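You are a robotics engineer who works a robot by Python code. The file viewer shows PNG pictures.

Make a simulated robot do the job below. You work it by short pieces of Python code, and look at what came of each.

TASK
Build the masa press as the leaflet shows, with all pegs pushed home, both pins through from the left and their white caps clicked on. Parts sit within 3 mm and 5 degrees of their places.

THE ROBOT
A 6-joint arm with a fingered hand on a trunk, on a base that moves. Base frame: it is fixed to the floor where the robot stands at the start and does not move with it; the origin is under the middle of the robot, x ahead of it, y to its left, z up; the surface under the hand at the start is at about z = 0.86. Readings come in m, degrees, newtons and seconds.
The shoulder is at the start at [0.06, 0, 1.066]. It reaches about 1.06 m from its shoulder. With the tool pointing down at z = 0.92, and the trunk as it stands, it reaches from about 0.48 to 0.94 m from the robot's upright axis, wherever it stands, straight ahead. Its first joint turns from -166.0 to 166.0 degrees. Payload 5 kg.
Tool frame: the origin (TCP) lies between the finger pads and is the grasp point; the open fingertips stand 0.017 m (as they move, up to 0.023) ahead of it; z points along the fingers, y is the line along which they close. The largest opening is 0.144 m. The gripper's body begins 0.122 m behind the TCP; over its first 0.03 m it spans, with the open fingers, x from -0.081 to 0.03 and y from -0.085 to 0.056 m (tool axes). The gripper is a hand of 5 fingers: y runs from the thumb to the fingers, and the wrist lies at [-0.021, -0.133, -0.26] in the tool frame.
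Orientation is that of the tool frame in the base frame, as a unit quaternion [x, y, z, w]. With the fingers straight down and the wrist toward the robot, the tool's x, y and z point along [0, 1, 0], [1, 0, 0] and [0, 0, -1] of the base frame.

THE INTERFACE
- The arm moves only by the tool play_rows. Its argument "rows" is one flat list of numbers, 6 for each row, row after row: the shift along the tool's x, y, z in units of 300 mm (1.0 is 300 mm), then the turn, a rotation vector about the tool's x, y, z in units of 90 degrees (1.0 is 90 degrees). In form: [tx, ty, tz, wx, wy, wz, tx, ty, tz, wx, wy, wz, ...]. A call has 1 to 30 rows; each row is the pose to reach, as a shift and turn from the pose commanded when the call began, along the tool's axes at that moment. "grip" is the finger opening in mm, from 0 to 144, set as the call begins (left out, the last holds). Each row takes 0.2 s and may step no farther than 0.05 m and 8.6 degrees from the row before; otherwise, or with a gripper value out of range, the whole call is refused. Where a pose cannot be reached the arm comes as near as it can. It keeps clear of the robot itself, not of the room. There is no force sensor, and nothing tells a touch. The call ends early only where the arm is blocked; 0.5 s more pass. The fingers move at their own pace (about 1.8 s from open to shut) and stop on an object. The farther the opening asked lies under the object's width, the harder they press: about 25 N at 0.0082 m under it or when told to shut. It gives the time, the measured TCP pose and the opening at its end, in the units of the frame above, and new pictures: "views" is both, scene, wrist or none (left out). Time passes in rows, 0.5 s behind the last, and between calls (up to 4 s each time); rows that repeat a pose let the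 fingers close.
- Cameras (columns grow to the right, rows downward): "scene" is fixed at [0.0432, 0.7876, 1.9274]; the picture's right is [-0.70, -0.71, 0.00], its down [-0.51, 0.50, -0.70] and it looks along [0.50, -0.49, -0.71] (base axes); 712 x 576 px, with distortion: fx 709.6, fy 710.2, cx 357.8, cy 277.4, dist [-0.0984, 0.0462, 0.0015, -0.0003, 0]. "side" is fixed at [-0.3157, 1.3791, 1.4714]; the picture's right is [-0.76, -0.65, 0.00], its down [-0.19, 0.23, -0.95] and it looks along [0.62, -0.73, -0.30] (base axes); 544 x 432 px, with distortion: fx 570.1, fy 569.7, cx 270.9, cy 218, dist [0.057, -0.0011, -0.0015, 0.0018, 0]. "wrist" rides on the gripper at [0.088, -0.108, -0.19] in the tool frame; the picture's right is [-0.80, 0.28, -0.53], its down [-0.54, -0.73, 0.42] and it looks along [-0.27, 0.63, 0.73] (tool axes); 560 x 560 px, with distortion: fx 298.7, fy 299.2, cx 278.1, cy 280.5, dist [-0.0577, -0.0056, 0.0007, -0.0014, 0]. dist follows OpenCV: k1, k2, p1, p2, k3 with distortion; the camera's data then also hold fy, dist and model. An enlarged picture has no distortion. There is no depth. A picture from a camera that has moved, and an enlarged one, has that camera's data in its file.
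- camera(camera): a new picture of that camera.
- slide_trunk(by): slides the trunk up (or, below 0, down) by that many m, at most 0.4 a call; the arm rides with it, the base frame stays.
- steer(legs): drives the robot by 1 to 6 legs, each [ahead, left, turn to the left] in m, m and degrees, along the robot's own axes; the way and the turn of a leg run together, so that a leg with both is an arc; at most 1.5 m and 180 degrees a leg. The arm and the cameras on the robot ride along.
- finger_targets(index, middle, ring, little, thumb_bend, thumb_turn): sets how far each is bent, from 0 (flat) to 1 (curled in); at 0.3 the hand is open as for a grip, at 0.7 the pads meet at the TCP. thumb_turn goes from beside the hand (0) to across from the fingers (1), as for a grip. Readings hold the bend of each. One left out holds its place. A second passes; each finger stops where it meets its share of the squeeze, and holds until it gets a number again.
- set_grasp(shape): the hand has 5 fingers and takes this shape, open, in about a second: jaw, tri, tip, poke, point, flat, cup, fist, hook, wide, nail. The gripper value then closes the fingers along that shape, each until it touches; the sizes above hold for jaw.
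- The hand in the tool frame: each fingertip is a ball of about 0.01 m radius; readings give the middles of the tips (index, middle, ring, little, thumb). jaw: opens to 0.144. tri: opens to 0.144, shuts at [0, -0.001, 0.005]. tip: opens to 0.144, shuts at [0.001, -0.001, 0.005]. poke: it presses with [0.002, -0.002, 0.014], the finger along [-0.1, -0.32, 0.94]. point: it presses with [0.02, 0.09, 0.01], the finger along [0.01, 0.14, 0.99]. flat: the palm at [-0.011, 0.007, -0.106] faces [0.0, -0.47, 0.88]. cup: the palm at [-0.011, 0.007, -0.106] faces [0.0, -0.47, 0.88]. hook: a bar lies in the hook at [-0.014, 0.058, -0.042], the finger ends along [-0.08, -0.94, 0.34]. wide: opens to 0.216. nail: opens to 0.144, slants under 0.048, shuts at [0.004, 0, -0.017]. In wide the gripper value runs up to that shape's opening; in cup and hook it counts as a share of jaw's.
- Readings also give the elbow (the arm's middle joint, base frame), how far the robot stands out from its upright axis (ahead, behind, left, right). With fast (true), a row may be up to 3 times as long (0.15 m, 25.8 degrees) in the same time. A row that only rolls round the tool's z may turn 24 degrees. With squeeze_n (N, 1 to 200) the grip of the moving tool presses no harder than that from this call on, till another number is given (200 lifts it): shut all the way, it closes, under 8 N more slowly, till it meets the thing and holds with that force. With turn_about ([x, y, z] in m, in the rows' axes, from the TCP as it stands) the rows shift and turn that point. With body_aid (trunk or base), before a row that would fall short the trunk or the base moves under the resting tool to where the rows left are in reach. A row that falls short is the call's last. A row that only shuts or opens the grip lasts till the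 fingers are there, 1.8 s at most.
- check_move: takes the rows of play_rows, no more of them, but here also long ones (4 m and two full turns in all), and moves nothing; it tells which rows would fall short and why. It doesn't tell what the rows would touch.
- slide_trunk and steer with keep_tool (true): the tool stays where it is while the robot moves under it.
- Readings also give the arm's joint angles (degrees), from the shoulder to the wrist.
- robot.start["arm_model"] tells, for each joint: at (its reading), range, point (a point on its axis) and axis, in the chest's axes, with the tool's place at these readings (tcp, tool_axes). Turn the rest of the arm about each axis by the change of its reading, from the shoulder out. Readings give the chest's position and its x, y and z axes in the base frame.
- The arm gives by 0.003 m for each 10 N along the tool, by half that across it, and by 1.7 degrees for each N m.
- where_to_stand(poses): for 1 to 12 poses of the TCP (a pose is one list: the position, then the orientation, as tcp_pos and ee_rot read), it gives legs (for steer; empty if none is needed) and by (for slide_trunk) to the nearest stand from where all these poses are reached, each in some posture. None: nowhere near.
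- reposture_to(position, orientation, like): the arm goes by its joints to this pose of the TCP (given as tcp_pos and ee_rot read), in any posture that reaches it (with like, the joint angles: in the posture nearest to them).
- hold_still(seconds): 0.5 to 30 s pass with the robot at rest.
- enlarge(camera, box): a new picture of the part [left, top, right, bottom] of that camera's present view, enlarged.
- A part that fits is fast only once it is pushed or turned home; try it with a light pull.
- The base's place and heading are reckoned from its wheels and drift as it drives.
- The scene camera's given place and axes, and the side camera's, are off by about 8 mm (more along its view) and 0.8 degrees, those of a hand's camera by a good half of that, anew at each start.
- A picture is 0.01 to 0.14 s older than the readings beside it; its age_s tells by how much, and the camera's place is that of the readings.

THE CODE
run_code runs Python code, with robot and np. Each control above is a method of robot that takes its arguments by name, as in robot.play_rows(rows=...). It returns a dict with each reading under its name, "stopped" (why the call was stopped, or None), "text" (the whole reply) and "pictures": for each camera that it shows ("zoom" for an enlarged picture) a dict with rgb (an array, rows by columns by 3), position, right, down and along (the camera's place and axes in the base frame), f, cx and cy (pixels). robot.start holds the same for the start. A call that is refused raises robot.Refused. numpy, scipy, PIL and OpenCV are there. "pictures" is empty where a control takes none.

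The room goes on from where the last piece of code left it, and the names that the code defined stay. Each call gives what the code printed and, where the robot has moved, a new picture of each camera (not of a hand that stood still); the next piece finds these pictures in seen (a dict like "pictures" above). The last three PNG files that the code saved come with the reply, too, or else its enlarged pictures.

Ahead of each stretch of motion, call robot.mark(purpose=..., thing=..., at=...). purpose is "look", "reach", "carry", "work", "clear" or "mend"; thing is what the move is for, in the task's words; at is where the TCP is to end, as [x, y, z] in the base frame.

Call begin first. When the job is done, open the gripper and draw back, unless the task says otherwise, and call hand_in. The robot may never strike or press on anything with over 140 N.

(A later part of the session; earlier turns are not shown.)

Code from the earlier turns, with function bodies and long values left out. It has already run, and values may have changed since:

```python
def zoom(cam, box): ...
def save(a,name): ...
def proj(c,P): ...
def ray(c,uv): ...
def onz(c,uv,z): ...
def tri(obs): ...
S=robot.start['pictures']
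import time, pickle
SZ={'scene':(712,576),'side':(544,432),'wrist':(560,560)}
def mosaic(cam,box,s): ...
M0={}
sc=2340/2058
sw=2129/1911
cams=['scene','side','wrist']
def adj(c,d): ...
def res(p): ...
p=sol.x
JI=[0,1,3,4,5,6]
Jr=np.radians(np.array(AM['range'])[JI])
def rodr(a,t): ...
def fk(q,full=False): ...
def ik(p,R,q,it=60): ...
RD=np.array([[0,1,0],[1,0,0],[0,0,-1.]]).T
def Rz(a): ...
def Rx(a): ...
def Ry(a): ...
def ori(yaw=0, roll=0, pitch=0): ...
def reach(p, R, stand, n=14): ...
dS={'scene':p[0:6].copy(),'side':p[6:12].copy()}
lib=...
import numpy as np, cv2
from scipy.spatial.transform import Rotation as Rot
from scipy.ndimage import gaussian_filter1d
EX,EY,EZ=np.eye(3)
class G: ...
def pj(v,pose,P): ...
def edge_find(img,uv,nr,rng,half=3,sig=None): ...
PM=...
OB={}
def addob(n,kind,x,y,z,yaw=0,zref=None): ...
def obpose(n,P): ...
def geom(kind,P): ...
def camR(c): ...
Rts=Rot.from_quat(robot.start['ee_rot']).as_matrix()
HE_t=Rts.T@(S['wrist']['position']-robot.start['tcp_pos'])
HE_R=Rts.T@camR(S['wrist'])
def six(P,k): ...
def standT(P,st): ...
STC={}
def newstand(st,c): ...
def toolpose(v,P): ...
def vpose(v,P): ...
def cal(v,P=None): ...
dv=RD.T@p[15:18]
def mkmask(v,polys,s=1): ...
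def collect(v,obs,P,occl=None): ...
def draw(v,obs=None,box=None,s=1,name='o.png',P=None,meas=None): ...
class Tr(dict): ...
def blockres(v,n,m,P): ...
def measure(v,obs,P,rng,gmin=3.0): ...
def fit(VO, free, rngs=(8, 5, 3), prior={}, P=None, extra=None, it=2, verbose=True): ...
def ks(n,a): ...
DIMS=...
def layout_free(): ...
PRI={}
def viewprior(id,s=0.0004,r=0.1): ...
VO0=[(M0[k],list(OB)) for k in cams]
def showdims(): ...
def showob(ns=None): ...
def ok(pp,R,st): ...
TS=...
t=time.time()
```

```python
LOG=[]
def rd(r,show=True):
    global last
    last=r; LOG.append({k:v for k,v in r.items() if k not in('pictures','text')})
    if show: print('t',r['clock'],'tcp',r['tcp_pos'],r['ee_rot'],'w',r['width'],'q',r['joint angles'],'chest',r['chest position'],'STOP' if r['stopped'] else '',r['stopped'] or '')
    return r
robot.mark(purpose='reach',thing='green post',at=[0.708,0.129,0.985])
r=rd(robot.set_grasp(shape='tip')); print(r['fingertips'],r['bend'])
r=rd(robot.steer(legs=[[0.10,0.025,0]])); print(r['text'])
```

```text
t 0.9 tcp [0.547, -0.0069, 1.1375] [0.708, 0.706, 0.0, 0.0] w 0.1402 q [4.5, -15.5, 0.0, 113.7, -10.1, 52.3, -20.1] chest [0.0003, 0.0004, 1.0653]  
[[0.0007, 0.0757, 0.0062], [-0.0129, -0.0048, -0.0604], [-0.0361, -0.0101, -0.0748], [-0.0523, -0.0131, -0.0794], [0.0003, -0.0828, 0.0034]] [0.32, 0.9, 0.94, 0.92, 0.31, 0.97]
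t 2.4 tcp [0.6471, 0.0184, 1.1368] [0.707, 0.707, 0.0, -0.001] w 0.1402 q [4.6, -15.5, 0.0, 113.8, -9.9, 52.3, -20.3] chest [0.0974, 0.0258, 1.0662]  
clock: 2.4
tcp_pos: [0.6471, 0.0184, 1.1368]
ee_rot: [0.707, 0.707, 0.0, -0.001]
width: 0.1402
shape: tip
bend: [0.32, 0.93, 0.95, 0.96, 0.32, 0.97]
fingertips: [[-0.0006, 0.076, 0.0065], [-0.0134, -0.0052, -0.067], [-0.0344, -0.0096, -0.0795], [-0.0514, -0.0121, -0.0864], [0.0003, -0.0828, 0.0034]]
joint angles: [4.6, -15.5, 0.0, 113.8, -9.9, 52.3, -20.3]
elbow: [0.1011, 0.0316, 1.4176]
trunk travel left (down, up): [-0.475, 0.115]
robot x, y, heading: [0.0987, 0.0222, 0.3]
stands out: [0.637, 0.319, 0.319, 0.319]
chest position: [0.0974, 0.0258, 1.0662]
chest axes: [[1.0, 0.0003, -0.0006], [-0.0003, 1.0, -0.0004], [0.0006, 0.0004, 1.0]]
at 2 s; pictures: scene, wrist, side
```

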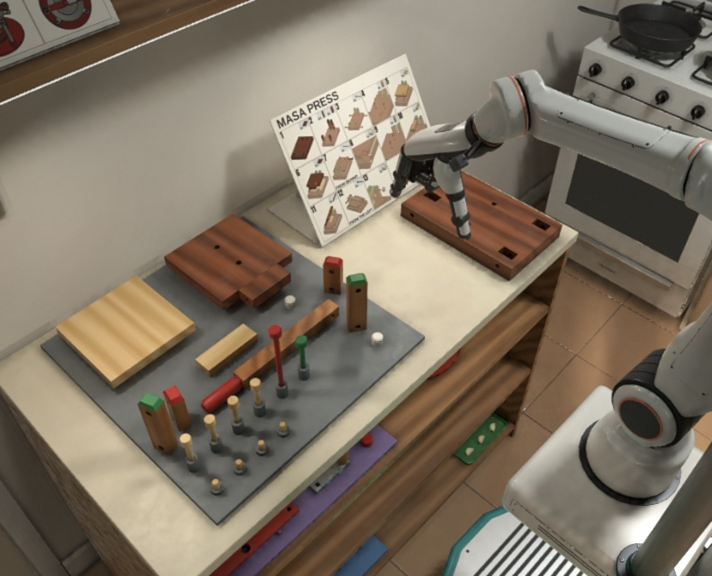

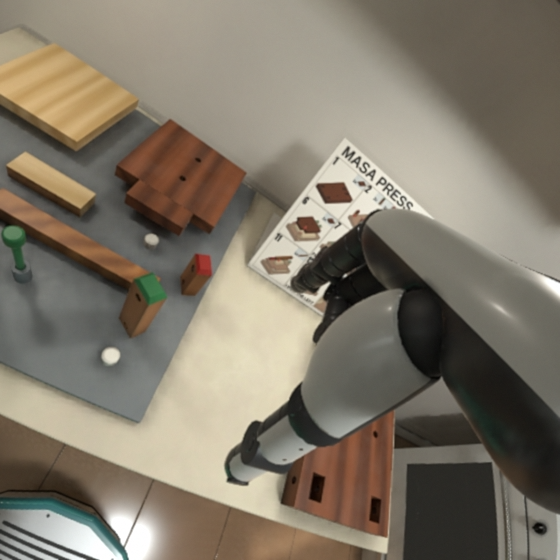

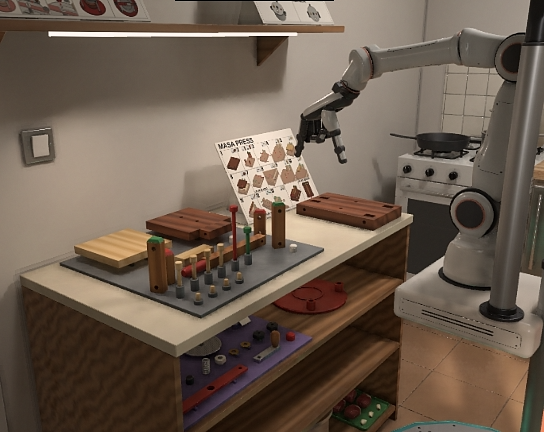

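```python
VIEWS={'w0':M0['wrist']}; NW=[0]; ST=['s1']; newstand('s1',(0.1,0.025))
def wview(box=(0,0,560,560),s=3):
    v=mosaic('wrist',list(box),s); NW[0]+=1; v.update(st=ST[0],id=f'w{NW[0]}',rd=LOG[-1]); viewprior(v['id']); VIEWS[v['id']]=v
    Rt=Rot.from_quat(last['ee_rot']).as_matrix()
    print(v['id'],'he_t',Rt.T@(v['position']-last['tcp_pos']),'he_R diff',np.degrees(Rot.from_matrix(Rt.T@camR(v)@HE_R.T).as_rotvec()))
    return v
def calS(cam): 
    return adj(S[cam],six(PM,cam))
def fview(cam,pt,s=6):
    u=proj(calS(cam),pt)[0]; W,H=SZ[cam]; w,h=W/s,H/s
    l=min(max(u[0]-w/2,0),W-w); t=min(max(u[1]-h/2,0),H-h)
    v=zoom(cam,[l,t,l+w,t+h]); v['cam']=cam; v['id']=cam+str(len(LOG)); return v
w1=wview(s=2.1)
a1=fview('scene',(0.63,0.0,1.22),4.5); b1=fview('side',(0.63,0.0,1.22),5)
save(a1['rgb'],'a.png'); save(b1['rgb'],'b.png'); draw(w1,s=0.7,name='c.png')
```

```text
w1 he_t [ 0.0875 -0.1089 -0.1896] he_R diff [-0.1251  0.2314 -0.0405]
at 2 s; pictures: a.png, b.png, c.png
```

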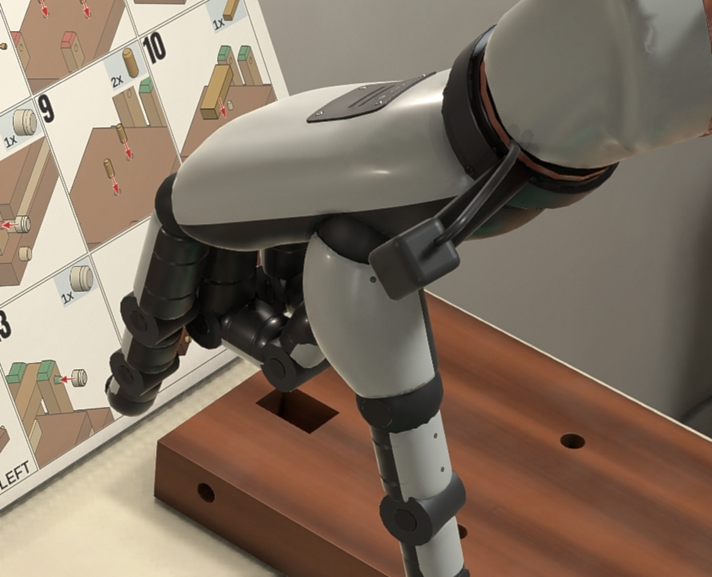

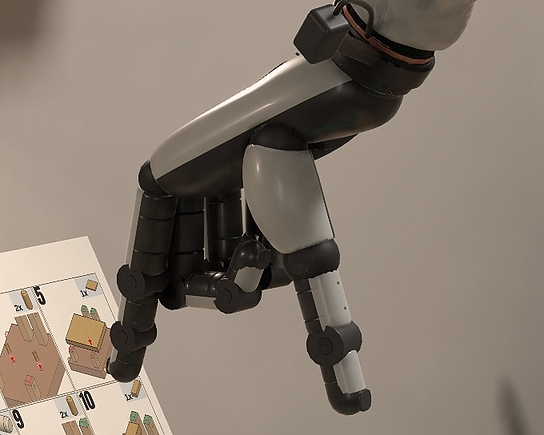

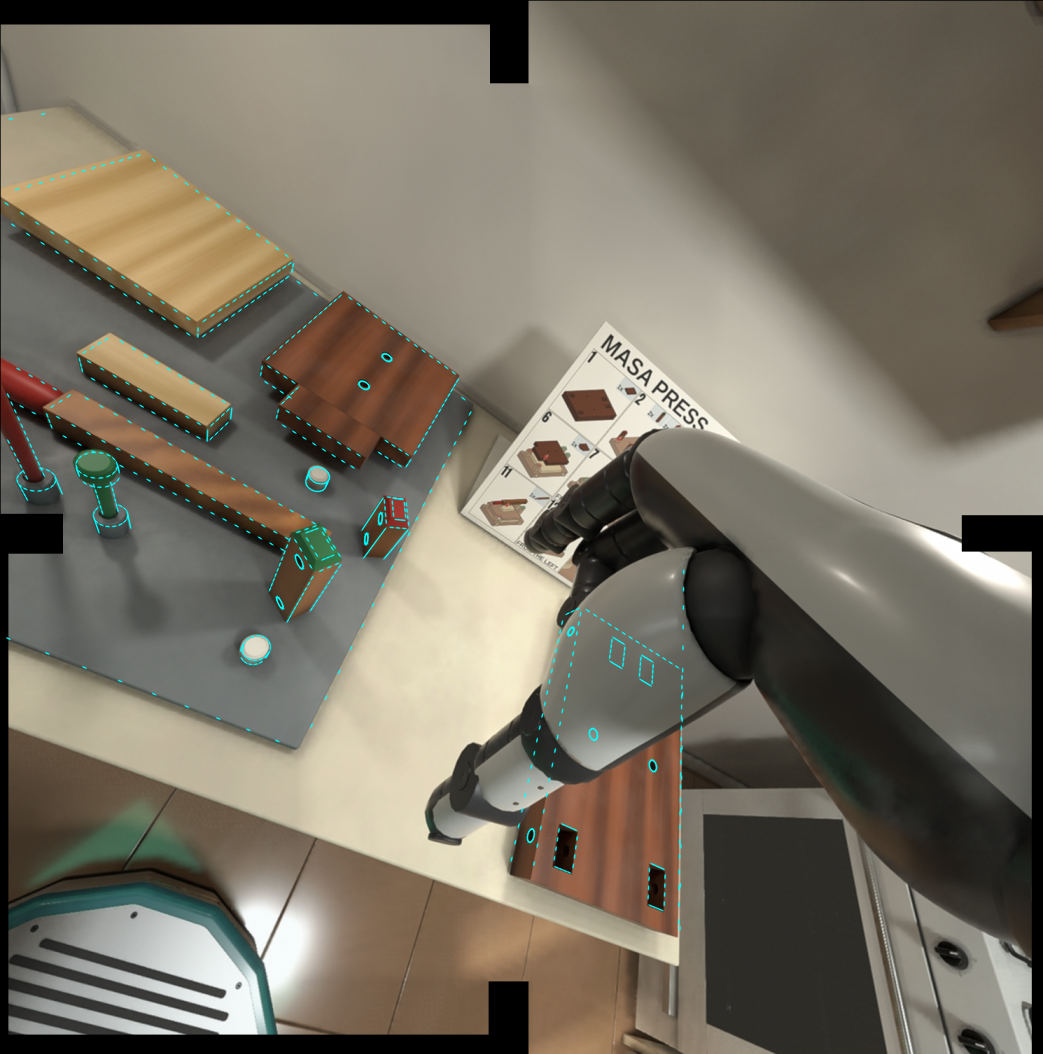

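```python
HE_t=np.array([0.0877,-0.1081,-0.1893]); HE_R=Rot.from_rotvec(np.radians([-0.06,0.11,-0.02])).as_matrix()@HE_R
def rdpose(d): return Rot.from_quat(d['ee_rot']).as_matrix(),np.array(d['tcp_pos'],float)
def toolpose(v,P):
    Rt,t=rdpose(v['rd']); Rs,ts=standT(P,v['st']); Rt=Rs@Rt; t=Rs@t+ts
    d=six(P,v['id']); return Rot.from_rotvec(d[3:]).as_matrix()@Rt,t+d[:3]
M0['wrist']['rd']={k:v for k,v in robot.start.items() if k not in('pictures','text')}
Rt,tt=rdpose(last)
for n,a,b in [('mid DIP',(283,372),(226,294)),('mid PIP',(205,325),(172,292)),('idx tip',(132,395),(123,366)),('idx DIP',(124,367),(119,335)),('idx PIP',(136,318),(128,282)),('idx MCP',(175,203),(152,177)),('th IP',(405,520),(322,348)),('th MCP',(400,405),(311,260)),('th base',(345,240),(277,142)),('cam',(412,262),(320,35))]:
    q,e=tri([(cal(a1),a),(cal(b1),b)]); print(n,Rt.T@(q-tt),round(e[0],4))
def now():
    Rt,t=rdpose(last); Rs,ts=standT(PM,ST[0]); return Rs@Rt,Rs@t+ts
def path(R0,p0,wps,v=0.04,w=7.5,blend=0.04,ease=True):
    # wps: list of (pos,R); returns dense poses with rounded corners and eased ends
    Ps=[p0]+[np.array(a,float) for a,b in wps]; Rs=[R0]
    for a,b in wps: Rs.append(Rs[-1] if b is None else b)
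    from scipy.spatial.transform import Slerp
    L=[max(np.linalg.norm(Ps[i+1]-Ps[i]),np.degrees(Rot.from_matrix(Rs[i+1]@Rs[i].T).magnitude())/w*v,1e-5) for i in range(len(wps))]
    s=np.r_[0,np.cumsum(L)]; sl=Slerp(s,Rot.from_matrix(Rs)); Ps=np.array(Ps)
    n=max(1,int(np.ceil(s[-1]/v+(1.5 if ease and s[-1]>v else 0))))
    vel=np.ones(n)
    if ease and n>=4: vel[0]=vel[-1]=0.4; vel[1]=vel[-2]=0.85
    u=np.cumsum(vel)/vel.sum()*s[-1]; out=[]
    for x in u:
        b=min(blend,x,s[-1]-x); xs=np.clip(np.linspace(x-b,x+b,15),0,s[-1])
        out.append((np.array([np.interp(xs,s,Ps[:,k]).mean() for k in range(3)]),sl(xs).mean().as_matrix()))
    return out
def torows(R0,p0,poses): return [float(x) for pp,R in poses for x in np.r_[R0.T@(pp-p0)/0.3,Rot.from_matrix(R0.T@R).as_rotvec()/(np.pi/2)]]
CMD=[None]
def simq(poses):
    q=np.radians(np.array(last['joint angles'])[JI]); Rs,ts=standT(PM,ST[0]); C=np.array(last['chest axes']).T; c=np.array(last['chest position']); out=[]
    for pp,R in poses:
        q,e,sv=ik(C.T@(Rs.T@(pp-ts)-c),C.T@Rs.T@R,q); out.append(np.r_[np.degrees(q),e*1000,sv])
    o=np.array(out); dq=np.abs(np.diff(np.vstack([np.array(last['joint angles'])[JI],o[:,:6]]),axis=0)).max()
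    return f'rows {len(poses)} end q {o[-1,:6].round(0)} maxerr {o[:,6].max():.1f}mm minsv {o[:,7].min():.3f} maxdq {dq:.0f} elbow max {o[:,2].max():.0f} min {o[:,2].min():.0f}',o[:,6].max()
def go(wps,grip=None,v=0.04,w=7.5,blend=0.04,dry=False,ease=True,hold=0,frm='cmd',**kw):
    R0,p0=CMD[0] if (frm=='cmd' and CMD[0] is not None) else now()
    poses=path(R0,p0,wps,v,w,blend,ease); poses+=[poses[-1]]*hold; txt,e=simq(poses); print(txt)
    if dry: return poses
    if e>3 and not kw.pop('force',False): raise RuntimeError('out of reach')
    while poses:
        part,poses=poses[:30],poses[30:]
        a=dict(kw); 
        if grip is not None: a['grip']=float(grip)
        r=rd(robot.play_rows(rows=torows(R0,p0,part),**a)); p0,R0=part[-1]; CMD[0]=(R0,p0)
        if r['stopped']: print(r['text']); CMD[0]=None; return r
    Rn,pn=now(); print(' meas-cmd mm',((pn-p0)*1000).round(1),'deg',np.degrees(Rot.from_matrix(Rn@R0.T).as_rotvec()).round(2))
    return r
go([((0.706,0.128,1.06),ori(59.35))],grip=64)
print(last['fingertips'])
```

```text
mid DIP [-0.009   0.0066 -0.037 ] 0.0011
mid PIP [-0.0143  0.051  -0.0328] 0.0003
idx tip [-0.006   0.0806  0.0144] 0.0006
idx DIP [ 0.0027  0.0776 -0.0063] 0.0002
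idx PIP [ 0.0097  0.0662 -0.0405] 0.0001
idx MCP [ 0.0107  0.0488 -0.104 ] 0.0003
th IP [ 0.0047 -0.0699 -0.0161] 0.0006
th MCP [ 0.0036 -0.06   -0.0652] 0.0005
th base [ 0.012  -0.0366 -0.1307] 0.0027
cam [ 0.0842 -0.1146 -0.1981] 0.0
rows 10 end q [  3.  10.  98.  19.  69. -98.] maxerr 0.0mm minsv 0.086 maxdq 10 elbow max 113 min 98
t 5.5 tcp [0.7064, 0.1271, 1.0595] [0.263, 0.965, -0.003, 0.002] w 0.064 q [2.7, 8.9, 0.0, 98.9, 19.0, 69.3, -97.5] chest [0.0979, 0.0259, 1.0663]  
 meas-cmd mm [ 0.4 -0.9 -0.5] deg [-0.39 -0.13  0.16]
[[0.0002, 0.0417, 0.0062], [-0.0134, -0.0052, -0.067], [-0.0344, -0.0096, -0.0795], [-0.0517, -0.0126, -0.0879], [-0.0002, -0.0438, 0.0042]]
at 6 s; pictures: scene, wrist, side
```

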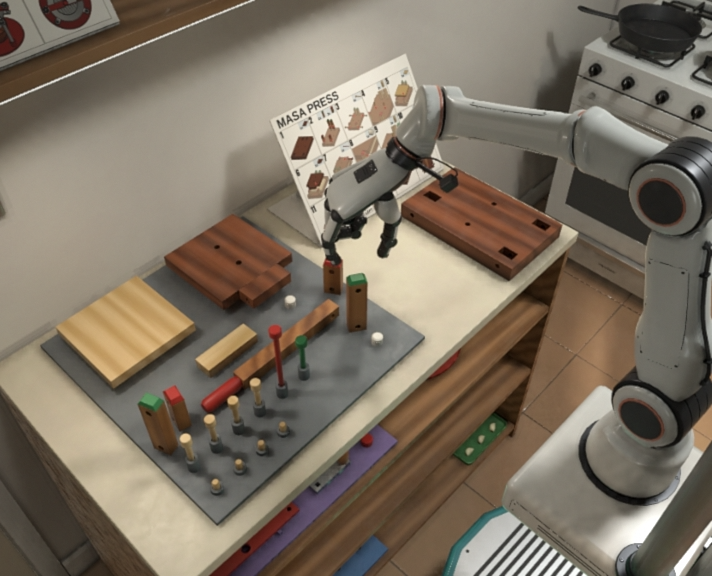

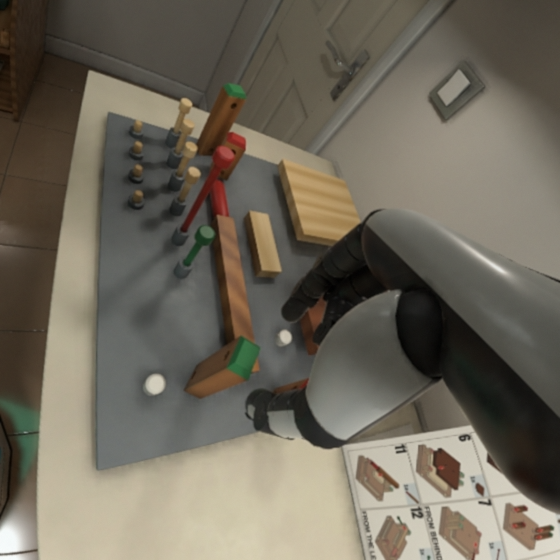

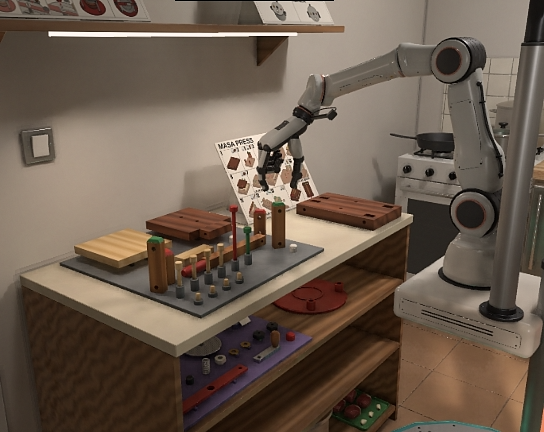

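```python
def handcaps(d):
    ft=np.array(d['fingertips']); C=[]
    th=ft[4]; mcp=np.array([0.005,-0.042+0.22*th[1],-0.066]); 
    C+=[(th,th*0.6+mcp*0.4+[0,-0.004,0],0.0135),(th*0.6+mcp*0.4+[0,-0.004,0],mcp,0.0165),(mcp,np.array([0.005,-0.04,-0.12]),0.025)]
    for i,x in enumerate((0.0107,-0.014,-0.038,-0.06)):
        m=np.array([x,0.049,-0.104]); t=ft[i]
        if t[2]<-0.045 and t[1]<0.02: pip=np.array([x,0.048,-0.04]); dip=np.array([x,0.006,-0.042]); C+=[(m,pip,0.015),(pip,dip,0.016),(dip,t,0.014)]
        else: pip=np.array([(x+t[0])/2,0.045+0.29*t[1],-0.04+min(0,t[2])]); C+=[(m,pip,0.016),(pip,t,0.0135)]
    for x in (0.008,-0.02,-0.055): C+=[(np.array([x,0.04,-0.11]),np.array([x*0.5-0.01,-0.08,-0.19]),0.026)]
    C+=[(np.array([-0.02,-0.08,-0.19]),np.array([-0.021,-0.133,-0.26]),0.045)]
    return C
def handmask(v,tp=None,grow=0.0):
    Rt,t=tp or toolpose(v,PM); pose=vpose(v,PM); m=np.zeros(v['rgb'].shape[:2],np.uint8)
    C=handcaps(v['rd'])
    if v['cam']!='wrist': C+=[(np.array([0.085,-0.113,-0.197]),np.array([0.05,-0.13,-0.23]),0.022),(np.array([-0.021,-0.133,-0.26]),np.array([-0.021,-0.2,-0.3]),0.06)]
    for a,b,r in C:
        Pw=(a+(b-a)*np.linspace(0,1,14)[:,None])@Rt.T+t; uv,z=pj(v,pose,Pw)
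        for u,zz,pw in zip(uv,z,Pw):
            if zz>0.03: cv2.circle(m,(int(u[0]),int(u[1])),int(v['f']*(r+grow)/zz),1,-1)
    if v['cam']=='wrist':
        w=M0['wrist']; q=np.array([(1150,830),(1200,775),(1300,775),(2300,1150),(2300,2200),(1600,1640),(1370,1270),(1250,1100)])*sw
        cv2.fillPoly(m,[np.int32((q-[w['cx'],w['cy']])*v['f']/w['f']+[v['cx'],v['cy']])],1)
    v['mask']=m
w2=wview(s=2.1,box=(0,40,500,560))
handmask(w1);handmask(w2)
RND=dict(bL=0.310,bW=0.200,plL=0.19,plW=0.19,ldL=0.19,ldW=0.19,dy=0.05,rx=-0.12,gx=0.12,kL=0.12)
for v in (w1,w2):
    fit([(v,['plate','lid','block','lever','g1','r1','mat','rpin','gpin','base','g2'])],ks(v['id'],'xyzabc'),rngs=(14,8,4)); print(six(PM,v['id'])[:3],np.degrees(six(PM,v['id'])[3:]))
im=draw(w2,name=None); im[cv2.morphologyEx(w2['mask'],cv2.MORPH_GRADIENT,np.ones((3,3)))>0]=(255,0,0); save(im,'a.png')
```

```text
w2 he_t [ 0.0881 -0.1093 -0.1895] he_R diff [-0.0894  0.2451  0.0968]
 view w1 n 626 med|r| 0.24 out% 3
[ 0.0003 -0.0005 -0.0017] [-0.0573 -0.0005  0.0776]
 view w2 n 447 med|r| 0.36 out% 7
[-0.0038 -0.0062 -0.0019] [ 0.1932  0.1214 -0.0717]
at 6 s; pictures: a.png
```

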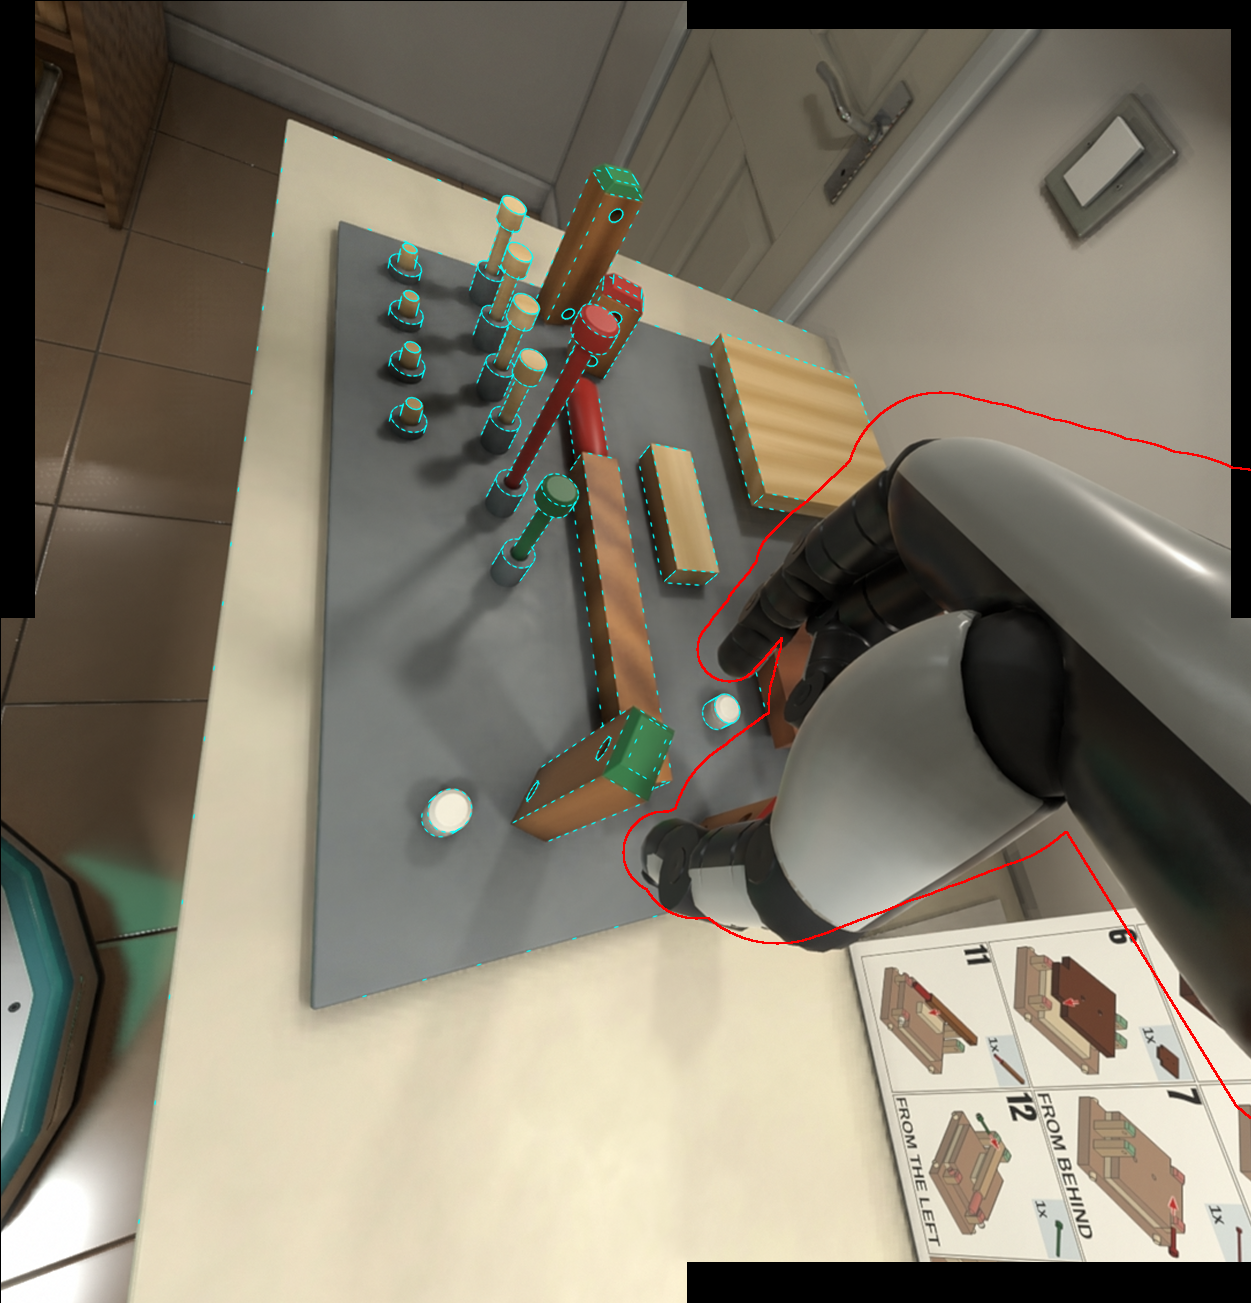

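```python
_geom0=geom
def geom(kind,P):
    g=G()
    if kind in('peg','rpin','gpin'):
        L=P[{'peg':'pgL','rpin':'rpL','gpin':'gpL'}[kind]]; k='pg' if kind=='peg' else 'pn'; R,h,r,c=P[k+'Hr'],P[k+'Hh'],P[k+'r'],P[k+'c']
        g.rod([0,0,-h],[0,0,-c],R,3); g.rod([0,0,-L+0.004],[0,0,-h],r,10 if kind!='rpin' else 20)
        g.hole([0,0,-c],EZ,R,20,'sil'); g.hole([0,0,-h],-EZ,R,20,'rim'); return g
    if kind=='dowel':
        g.rod([0,0,-P['dwL']+0.002],[0,0,-0.002],P['dwr'],6); g.hole([0,0,0],EZ,P['dwr']-P['dch'],12,'face'); return g
    if kind=='cap':
        g.rod([0,0,-P['cpH']],[0,0,-0.003],P['cpr'],5); g.hole([0,0,0],EZ,P['cpr']-P['cch'],16,'face'); g.hole([0,0,-P['cpH']],-EZ,P['cpr'],16,'rim'); return g
    return _geom0(kind,P)
PM.update(pgc=0.001,pnc=0.001,cch=0.0025,cpH=0.0195); PM['cap1.z']=PM['cap2.z']=0.0198
for n in ('peg1','peg2','peg3','peg4','rpin','gpin'): PM[n+'.z']+=0.001
PM['pgHh']+=0.001;PM['pnHh']+=0.001
DIMS=[d for d in DIMS if d!='ch']
for k,x in RND.items(): PRI[k]=(x,0.0003)
for a,s_ in zip('xyzabc',(0.002,0.002,0.0003,0.0003,0.0003,0.003)): PRI['s1.'+a]=(0,s_)
TIPS=[(w2,0,(742,653)),(M0['wrist'],0,np.array((973,962))*sw)]
def tipres(P):
    r=[]
    for v,i,uv in TIPS:
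        Rt,t=toolpose(v,P); r+=list((pj(v,vpose(v,P),(Rt@np.array(v['rd']['fingertips'][i])+t)[None])[0][0]-uv)/(v['f']*0.0015/0.25))
    return np.array(r)
print(tipres(PM))
CALF=ks('scene','xyzabc')+ks('side','xyzabc')+ks('he','xyzabc')
VO1=VO0+[(w1,list(OB)),(w2,list(OB))]
sd=fit(VO1,DIMS+layout_free()+CALF+ks('s1','xyzabc')+sum([ks(w,'xyzabc') for w in('w0','w1','w2')],[]),prior=PRI,rngs=(4,3),it=3)
showdims(); showob(['table','base','g1','r1','g2','r2','cap1','peg1'])
for k in('scene','side','he','s1','w0','w1','w2'): print(k,six(PM,k)[:3],np.degrees(six(PM,k)[3:]))
print('sd he',[round(sd[k]*1000,2) for k in ks('he','xyzabc')]); print(tipres(PM))
z1=zoom('wrist',[110,320,290,440]); save(z1['rgb'],'a.png')
```

```text
[-3.2074 -0.9234 -1.7114 -1.9   ]
 view sc0 n 1486 med|r| 0.29 out% 3
 view sd0 n 1479 med|r| 0.26 out% 3
 view w0 n 843 med|r| 0.32 out% 3
 view w1 n 729 med|r| 0.24 out% 2
 view w2 n 993 med|r| 0.31 out% 4
tz=853.5  mh=10.4  bL=309.8  bW=200.4  bH=40.6  pkx=37.0  pky=24.6  rx=-120.3  ry=65.2  gx=120.1  gy=28.0  dy=50.0  dr=6.1  sz=26.1  sr=5.6  plL=190.1  plW=190.1  plH=21.4  ldL=190.0  ldW=189.9  ldH=25.4  tbL=41.1  tbW=104.0  lh1=35.1  lh2=-35.0  lpx=-120.3  lpz=12.8  kL=119.8  kW=39.7  kH=23.9  vL=250.2  vW=29.6  vH=27.9  vpx=19.5  vhr=13.5  poX=35.5  poY=23.7  gH=132.8  rH=81.2  capH=7.8  capI=5.7  h0=15.5  gh1=116.7  rh1=65.6  por=5.6  mL=539.8  mW=530.6  tW=1141.5  tT=30.0  pgHr=8.9  pgHh=16.2  pgr=5.0  pnHr=10.8  pnHh=13.0  pnr=4.9  dwr=6.0  cpr=10.9  cpH=19.7  sockH=29.8  sockr=10.6  dsockH=9.7  dsockr=11.2  dch=1.3  cch=2.6
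table [ 0.5536 -0.4438  0.8535] [0.   0.   1.53]
base [ 0.7274 -0.2894  0.8535] [0.   0.   1.36]
g1 [0.7032 0.1347 0.8639] [ 0.    0.   58.87]
r1 [0.8086 0.0969 0.8639] [ 0.    0.   32.06]
g2 [0.7394 0.5608 0.8639] [ 0.    0.   22.07]
r2 [0.7628 0.5125 0.8639] [ 0.    0.   -9.74]
cap1 [0.6477 0.1337 0.8843] [0. 0. 0.]
peg1 [0.6733 0.5499 0.9557] [0. 0. 0.]
scene [0.0084 0.0035 0.0005] [-0.5866 -0.0336 -0.5436]
side [ 0.0125 -0.0017 -0.0058] [ 0.4217 -0.0942 -0.6447]
he [ 0.0055 -0.0018 -0.0004] [-0.3731  0.5213 -0.0933]
s1 [-0.0011 -0.0005  0.    ] [ 0.0037  0.0015 -0.0112]
w0 [ 0.0002 -0.0002 -0.0001] [-0.1014  0.0765 -0.0121]
w1 [ 0.0001  0.0002 -0.0002] [-0.0741  0.0116  0.0783]
w2 [-0.0001 -0.0003  0.0003] [ 0.1859  0.1053 -0.0672]
sd he [np.float64(0.61), np.float64(0.61), np.float64(3.11), np.float64(1.04), np.float64(1.03), np.float64(3.14)]
[ 0.0821 -0.4608  1.1859 -1.2853]
at 6 s; pictures: a.png
```

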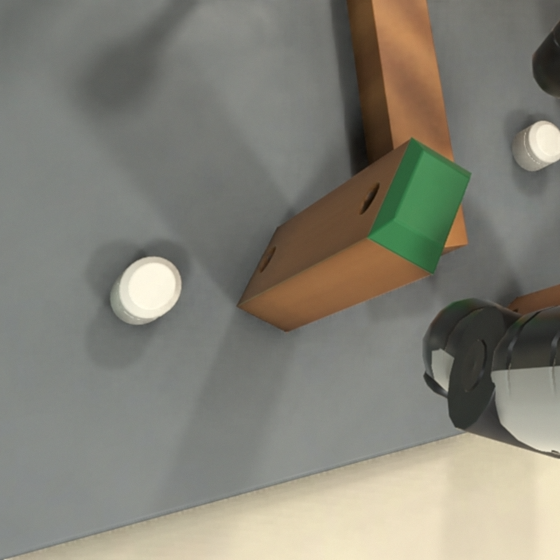

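```python
CMD[0]=toolpose(w2,PM)
def tcp_for(pinch,R,off=(0,-0.001,0.005)): return np.array(pinch)-R@np.array(off)
R,t=obpose('g1',PM); Rg=ori(np.degrees(PM['g1.c'])); pg=tcp_for(t+[0,0,0.121],Rg); print(pg)
robot.mark(purpose='reach',thing='green post',at=list(pg))
go([(pg+[0,0,0.035],Rg),(pg,Rg)],v=0.025,blend=0.015)
def locate(v,obs,rngs=(10,5,3),free=[],tight=False,**kw):
    handmask(v); pr=dict(PRI)
    if not tight:
        for a in 'xyz': pr[v['id']+'.'+a]=(0,0.0015)
        for a in 'abc': pr[v['id']+'.'+a]=(0,np.radians(0.3))
    sd=fit([(v,obs)],ks(v['id'],'xyzabc')+free,rngs=rngs,prior=pr,**kw); d=six(PM,v['id']); print(' vis-read mm',(d[:3]*1000).round(1),'deg',np.degrees(d[3:]).round(2),'sd',[round(sd[k]*1000,2) for k in ks(v['id'],'xyz')])
    return toolpose(v,PM)
w3=wview(s=2.1,box=(0,40,500,560))
Rt,tt=locate(w3,list(OB)); print('post in tool',Rt.T@(obpose('g1',PM)[1]+[0,0,0.121]-tt), np.degrees(Rot.from_matrix(Rt@Rg.T).as_rotvec())); print(last['fingertips'])
a1=fview('scene',pg); b1=fview('side',pg); z1=zoom('wrist',[200,270,360,430])
```

```text
[0.7037 0.1356 0.9899]
rows 5 end q [   2.   12.  105.   26.   60. -101.] maxerr 0.0mm minsv 0.111 maxdq 3 elbow max 105 min 99
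t 7.0 tcp [0.7032, 0.1384, 0.9907] [0.268, 0.963, -0.001, -0.001] w 0.064 q [1.5, 11.8, 0.0, 105.5, 26.3, 59.7, -100.3] chest [0.0979, 0.026, 1.0663]  
 meas-cmd mm [-1.6  2.1  0.8] deg [-0.08  0.14  0.02]
w3 he_t [ 0.087  -0.1087 -0.1885] he_R diff [-0.1233  0.2114 -0.0172]
 view w3 n 937 med|r| 0.32 out% 3
 vis-read mm [ 0.9 -0.5 -0.6] deg [0.11 0.08 0.02] sd [np.float64(0.05), np.float64(0.04), np.float64(0.08)]
post in tool [-0.0014 -0.002   0.0052] [0.0339 0.2178 0.0377]
[[0.0002, 0.0417, 0.0062], [-0.0134, -0.0052, -0.067], [-0.0344, -0.0096, -0.0795], [-0.0517, -0.0126, -0.0879], [-0.0002, -0.0438, 0.0042]]
at 7 s; pictures: scene, wrist, side, 097_zoom.png, 098_zoom.png, 099_zoom.png
```

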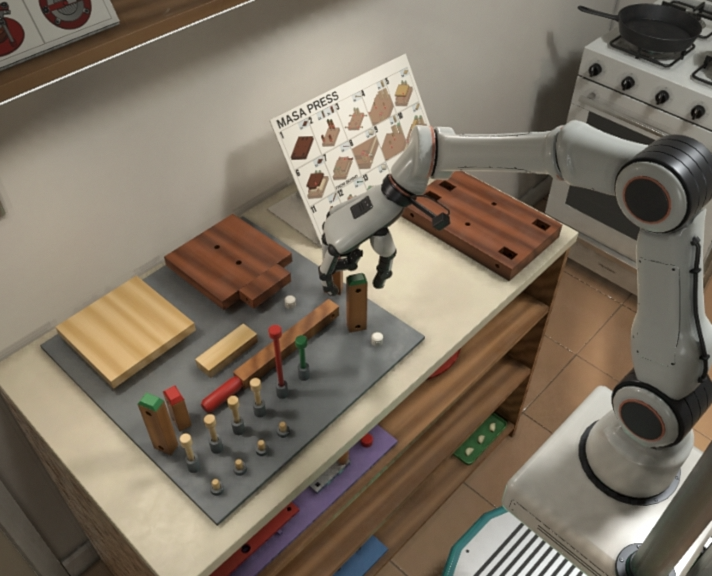

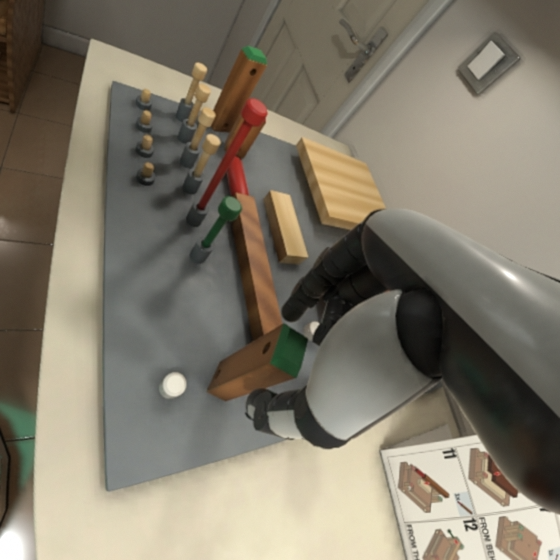

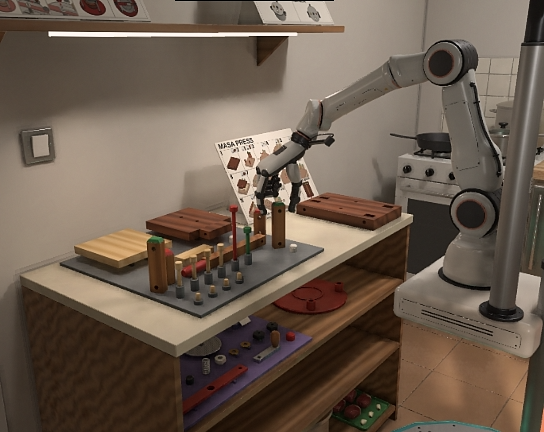

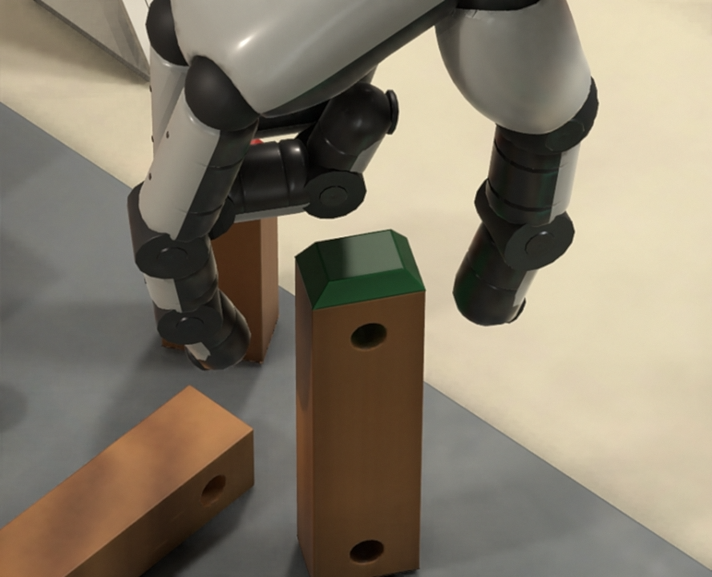

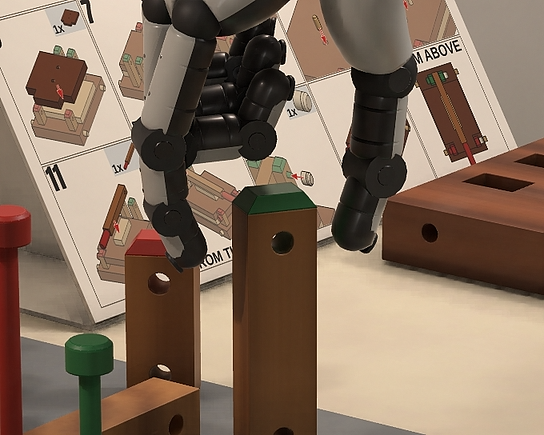

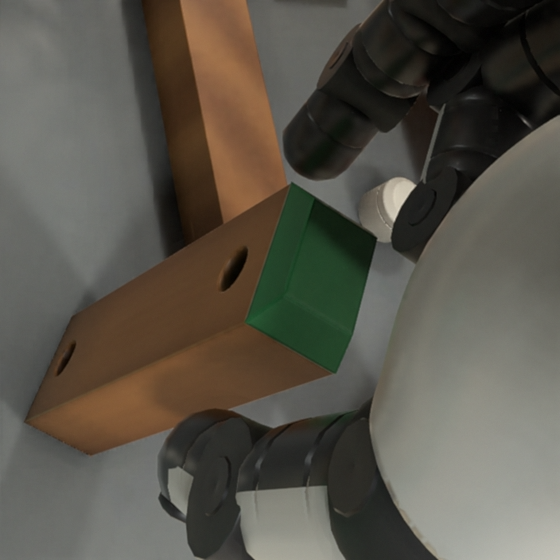

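```python
for n,a,b in [('idx',(219,338),(186,246)),('thumb',(487,291),(354,230))]:
    q,e=tri([(cal(a1),a),(cal(b1),b)]); print(n,Rt.T@(q-tt),round(e[0],4))
CMD[0]=(Rt,tt)
go([(pg,Rg)],grip=0,hold=4,squeeze_n=20)
print(last['fingertips'],last['bend'])
w4=wview(s=2.1,box=(0,40,500,560))
Rt,tt=locate(w4,[n for n in OB if n!='g1'])
a1=fview('scene',pg-[0,0,0.04]); b1=fview('side',pg-[0,0,0.04])
for v in(a1,b1): v['rd']=last; handmask(v,(Rt,tt),grow=-0.002)
print(obpose('g1',PM)[1]); fit([(v,['g1']) for v in (w4,a1,b1)],ks('g1','xyzabc'),rngs=(8,4,3)); showob(['g1'])
draw(a1,['g1'],name='a.png'); draw(w4,['g1'],box=(400,500,900,950),name='b.png')
```

```text
idx [0.0004 0.0434 0.0096] 0.0004
thumb [-0.0009 -0.0435  0.011 ] 0.0003
rows 5 end q [   2.   12.  105.   26.   60. -101.] maxerr 0.0mm minsv 0.111 maxdq 1 elbow max 105 min 105
t 8.5 tcp [0.7035, 0.1371, 0.99] [0.268, 0.963, -0.001, -0.001] w 0.0284 q [1.7, 11.8, 0.0, 105.4, 26.3, 59.8, -100.5] chest [0.0979, 0.0259, 1.0663]  
 meas-cmd mm [-1.3  0.8  0.1] deg [-0.08  0.14  0.02]
[[0.0017, 0.0258, 0.0068], [-0.0134, -0.0052, -0.067], [-0.0344, -0.0096, -0.0795], [-0.0517, -0.0126, -0.0879], [0.0002, -0.0282, 0.0045]] [0.6, 0.93, 0.95, 0.96, 0.62, 1.0]
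w4 he_t [ 0.0862 -0.1104 -0.1903] he_R diff [0.0201 0.1212 0.0009]
 view w4 n 875 med|r| 0.34 out% 2
 vis-read mm [ 1.3 -1.1  0.1] deg [ 0.12 -0.01  0.02] sd [np.float64(0.06), np.float64(0.06), np.float64(0.09)]
[0.7032 0.1347 0.8639]
 view w4 n 54 med|r| 0.42 out% 6
 view scene5 n 64 med|r| 0.58 out% 5
 view side5 n 66 med|r| 0.33 out% 5
g1 [0.7032 0.1348 0.864 ] [ 0.    0.41 58.88]
at 8 s; pictures: scene, wrist, side, a.png, b.png
```

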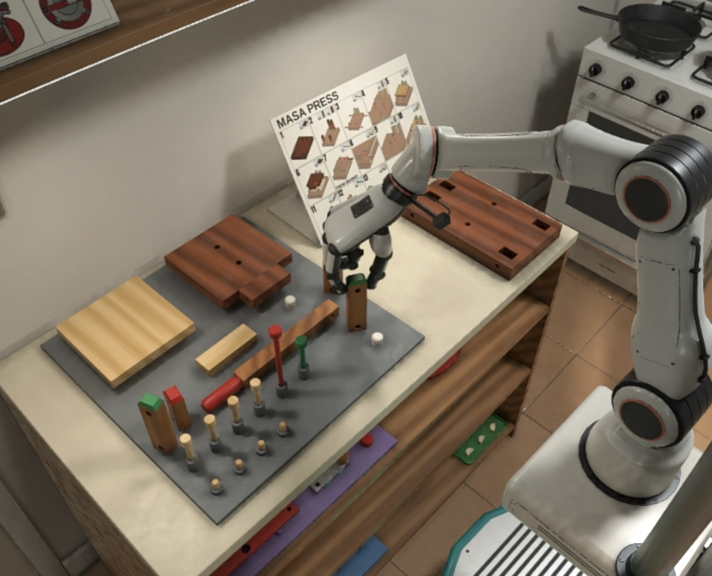

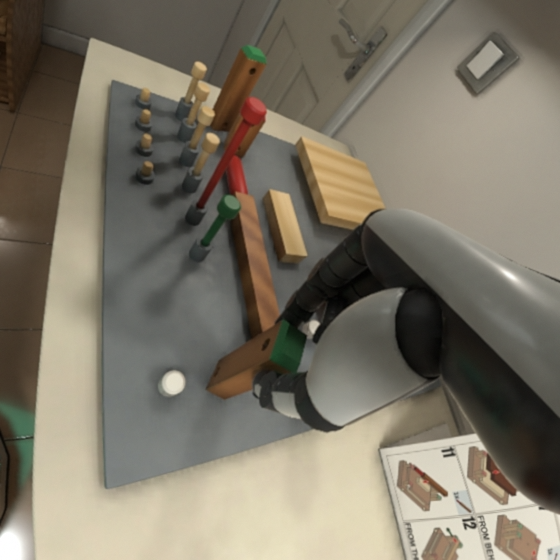

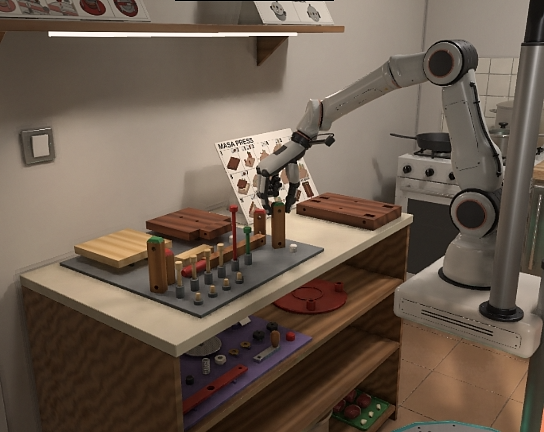

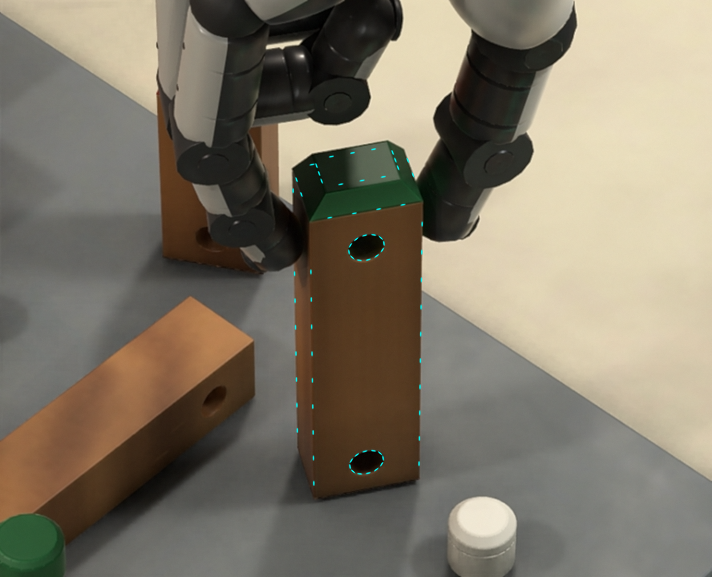

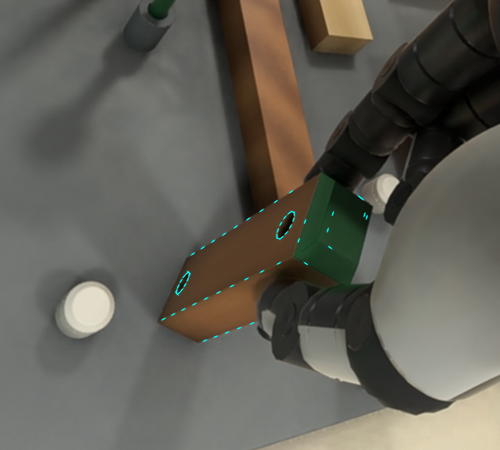

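```python
def setpose(n,R,t):
    OB[n].update(zref=None,frame=None,R0=R.copy()); PM.update({n+'.x':t[0],n+'.y':t[1],n+'.z':t[2],n+'.a':0.,n+'.b':0.,n+'.c':0.})
HELD={}
def hold(n,tp):
    R,t=obpose(n,PM); HELD.clear(); HELD.update(n=n,R=tp[0].T@R,t=tp[0].T@(t-tp[1])); print('held',n,'t',HELD['t'],'axes',HELD['R'].T.round(3).tolist())
def tool_for(R,t):
    Rt=R@HELD['R'].T; return np.array(t)-Rt@HELD['t'],Rt
def carry_update(tp): setpose(HELD['n'],tp[0]@HELD['R'],tp[1]+tp[0]@HELD['t'])
def inbase(x,y,z):
    R,t=obpose('base',PM); return R@np.array([x,y,z])+t
def Rb(): return obpose('base',PM)[0]
hold('g1',(Rt,tt)); CMD[0]=(Rt,tt)
pt,Rr=tool_for(Rb(),inbase(PM['gx'],PM['gy'],PM['bH']+0.008))
robot.mark(purpose='carry',thing='green post',at=list(pt-[0,0,0.038]))
go([(tt+[0,0,0.085],Rt),(pt+[0,0,0.045],Rr),(pt,Rr)],v=0.045,blend=0.04)
def relbase(n):
    R,t=obpose(n,PM); B,b=obpose('base',PM); return B.T@R,B.T@(t-b)
def check(pt_fixed=None,box=(0,40,500,560),s=2.1,free='xyzabc',rngs=(10,5,3),pic=True,fixed=('scene','side'),others=None,basefree=False):
    global wv,FV
    n=HELD['n']; wv=wview(box,s); carry_update(toolpose(wv,PM))
    tp=locate(wv,others or [k for k in OB if k!=n]); carry_update(tp); R,t=obpose(n,PM)
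    FV=[fview(c,t if pt_fixed is None else pt_fixed) for c in fixed]
    for v in FV: v['rd']=last; handmask(v,tp,grow=-0.001)
    fit([(v,[n]) for v in [wv]+FV],ks(n,free),rngs=rngs); R2,t2=obpose(n,PM)
    print(' part moved in hand mm',((t2-t)*1000).round(1),'deg',np.degrees(Rot.from_matrix(R2@R.T).as_rotvec()).round(2))
    hold(n,tp); R3,t3=relbase(n); print(' in base frame mm',(t3*1000).round(1),'z-axis',R3[:,2],'x-axis',R3[:,0])
    if pic:
        ims=[draw(v,[n,'base'],name=None) for v in FV]; H=max(i.shape[0] for i in ims)
        save(np.hstack([np.pad(i,((0,H-i.shape[0]),(0,0),(0,0))) for i in ims]),'a.png')
    return tp
tp=check(); draw(wv,name='b.png',s=0.8)
```

```text
held g1 t [-0.0001 -0.0006  0.1261] axes [[-0.001, 1.0, 0.007], [1.0, 0.001, 0.002], [0.002, 0.007, -1.0]]
rows 14 end q [ 29.  33.  69.  11.  54. -57.] maxerr 0.0mm minsv 0.083 maxdq 6 elbow max 103 min 68
t 12.3 tcp [0.8449, -0.2592, 1.0303] [0.699, 0.715, 0.006, 0.002] w 0.0309 q [29.5, 32.0, 0.0, 71.2, 11.7, 54.1, -58.0] chest [0.1006, 0.0263, 1.0664]  
 meas-cmd mm [-2.8 -1.1  2.1] deg [ 0.19 -0.27 -0.1 ]
w5 he_t [ 0.0883 -0.1076 -0.189 ] he_R diff [ 0.0316  0.147  -0.082 ]
 view w5 n 98 med|r| 0.29 out% 6
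 vis-read mm [-0.8 -0.9  0.3] deg [ 0.09 -0.01  0.16] sd [np.float64(0.21), np.float64(0.2), np.float64(0.18)]
 view w5 n 51 med|r| 0.34 out% 0
 view scene6 n 54 med|r| 0.34 out% 2
 view side6 n 50 med|r| 0.14 out% 0
 part moved in hand mm [ 0.7 -1.7  0.5] deg [-0.51 -0.37  1.18]
held g1 t [-0.0018  0.      0.1257] axes [[0.02, 1.0, 0.001], [1.0, -0.02, 0.011], [0.011, 0.0, -1.0]]
 in base frame mm [117.7  24.9  51.4] z-axis [-0.0112  0.0041  0.9999] x-axis [0.9997 0.0217 0.0111]
at 12 s; pictures: scene, wrist, side, a.png, b.png
```

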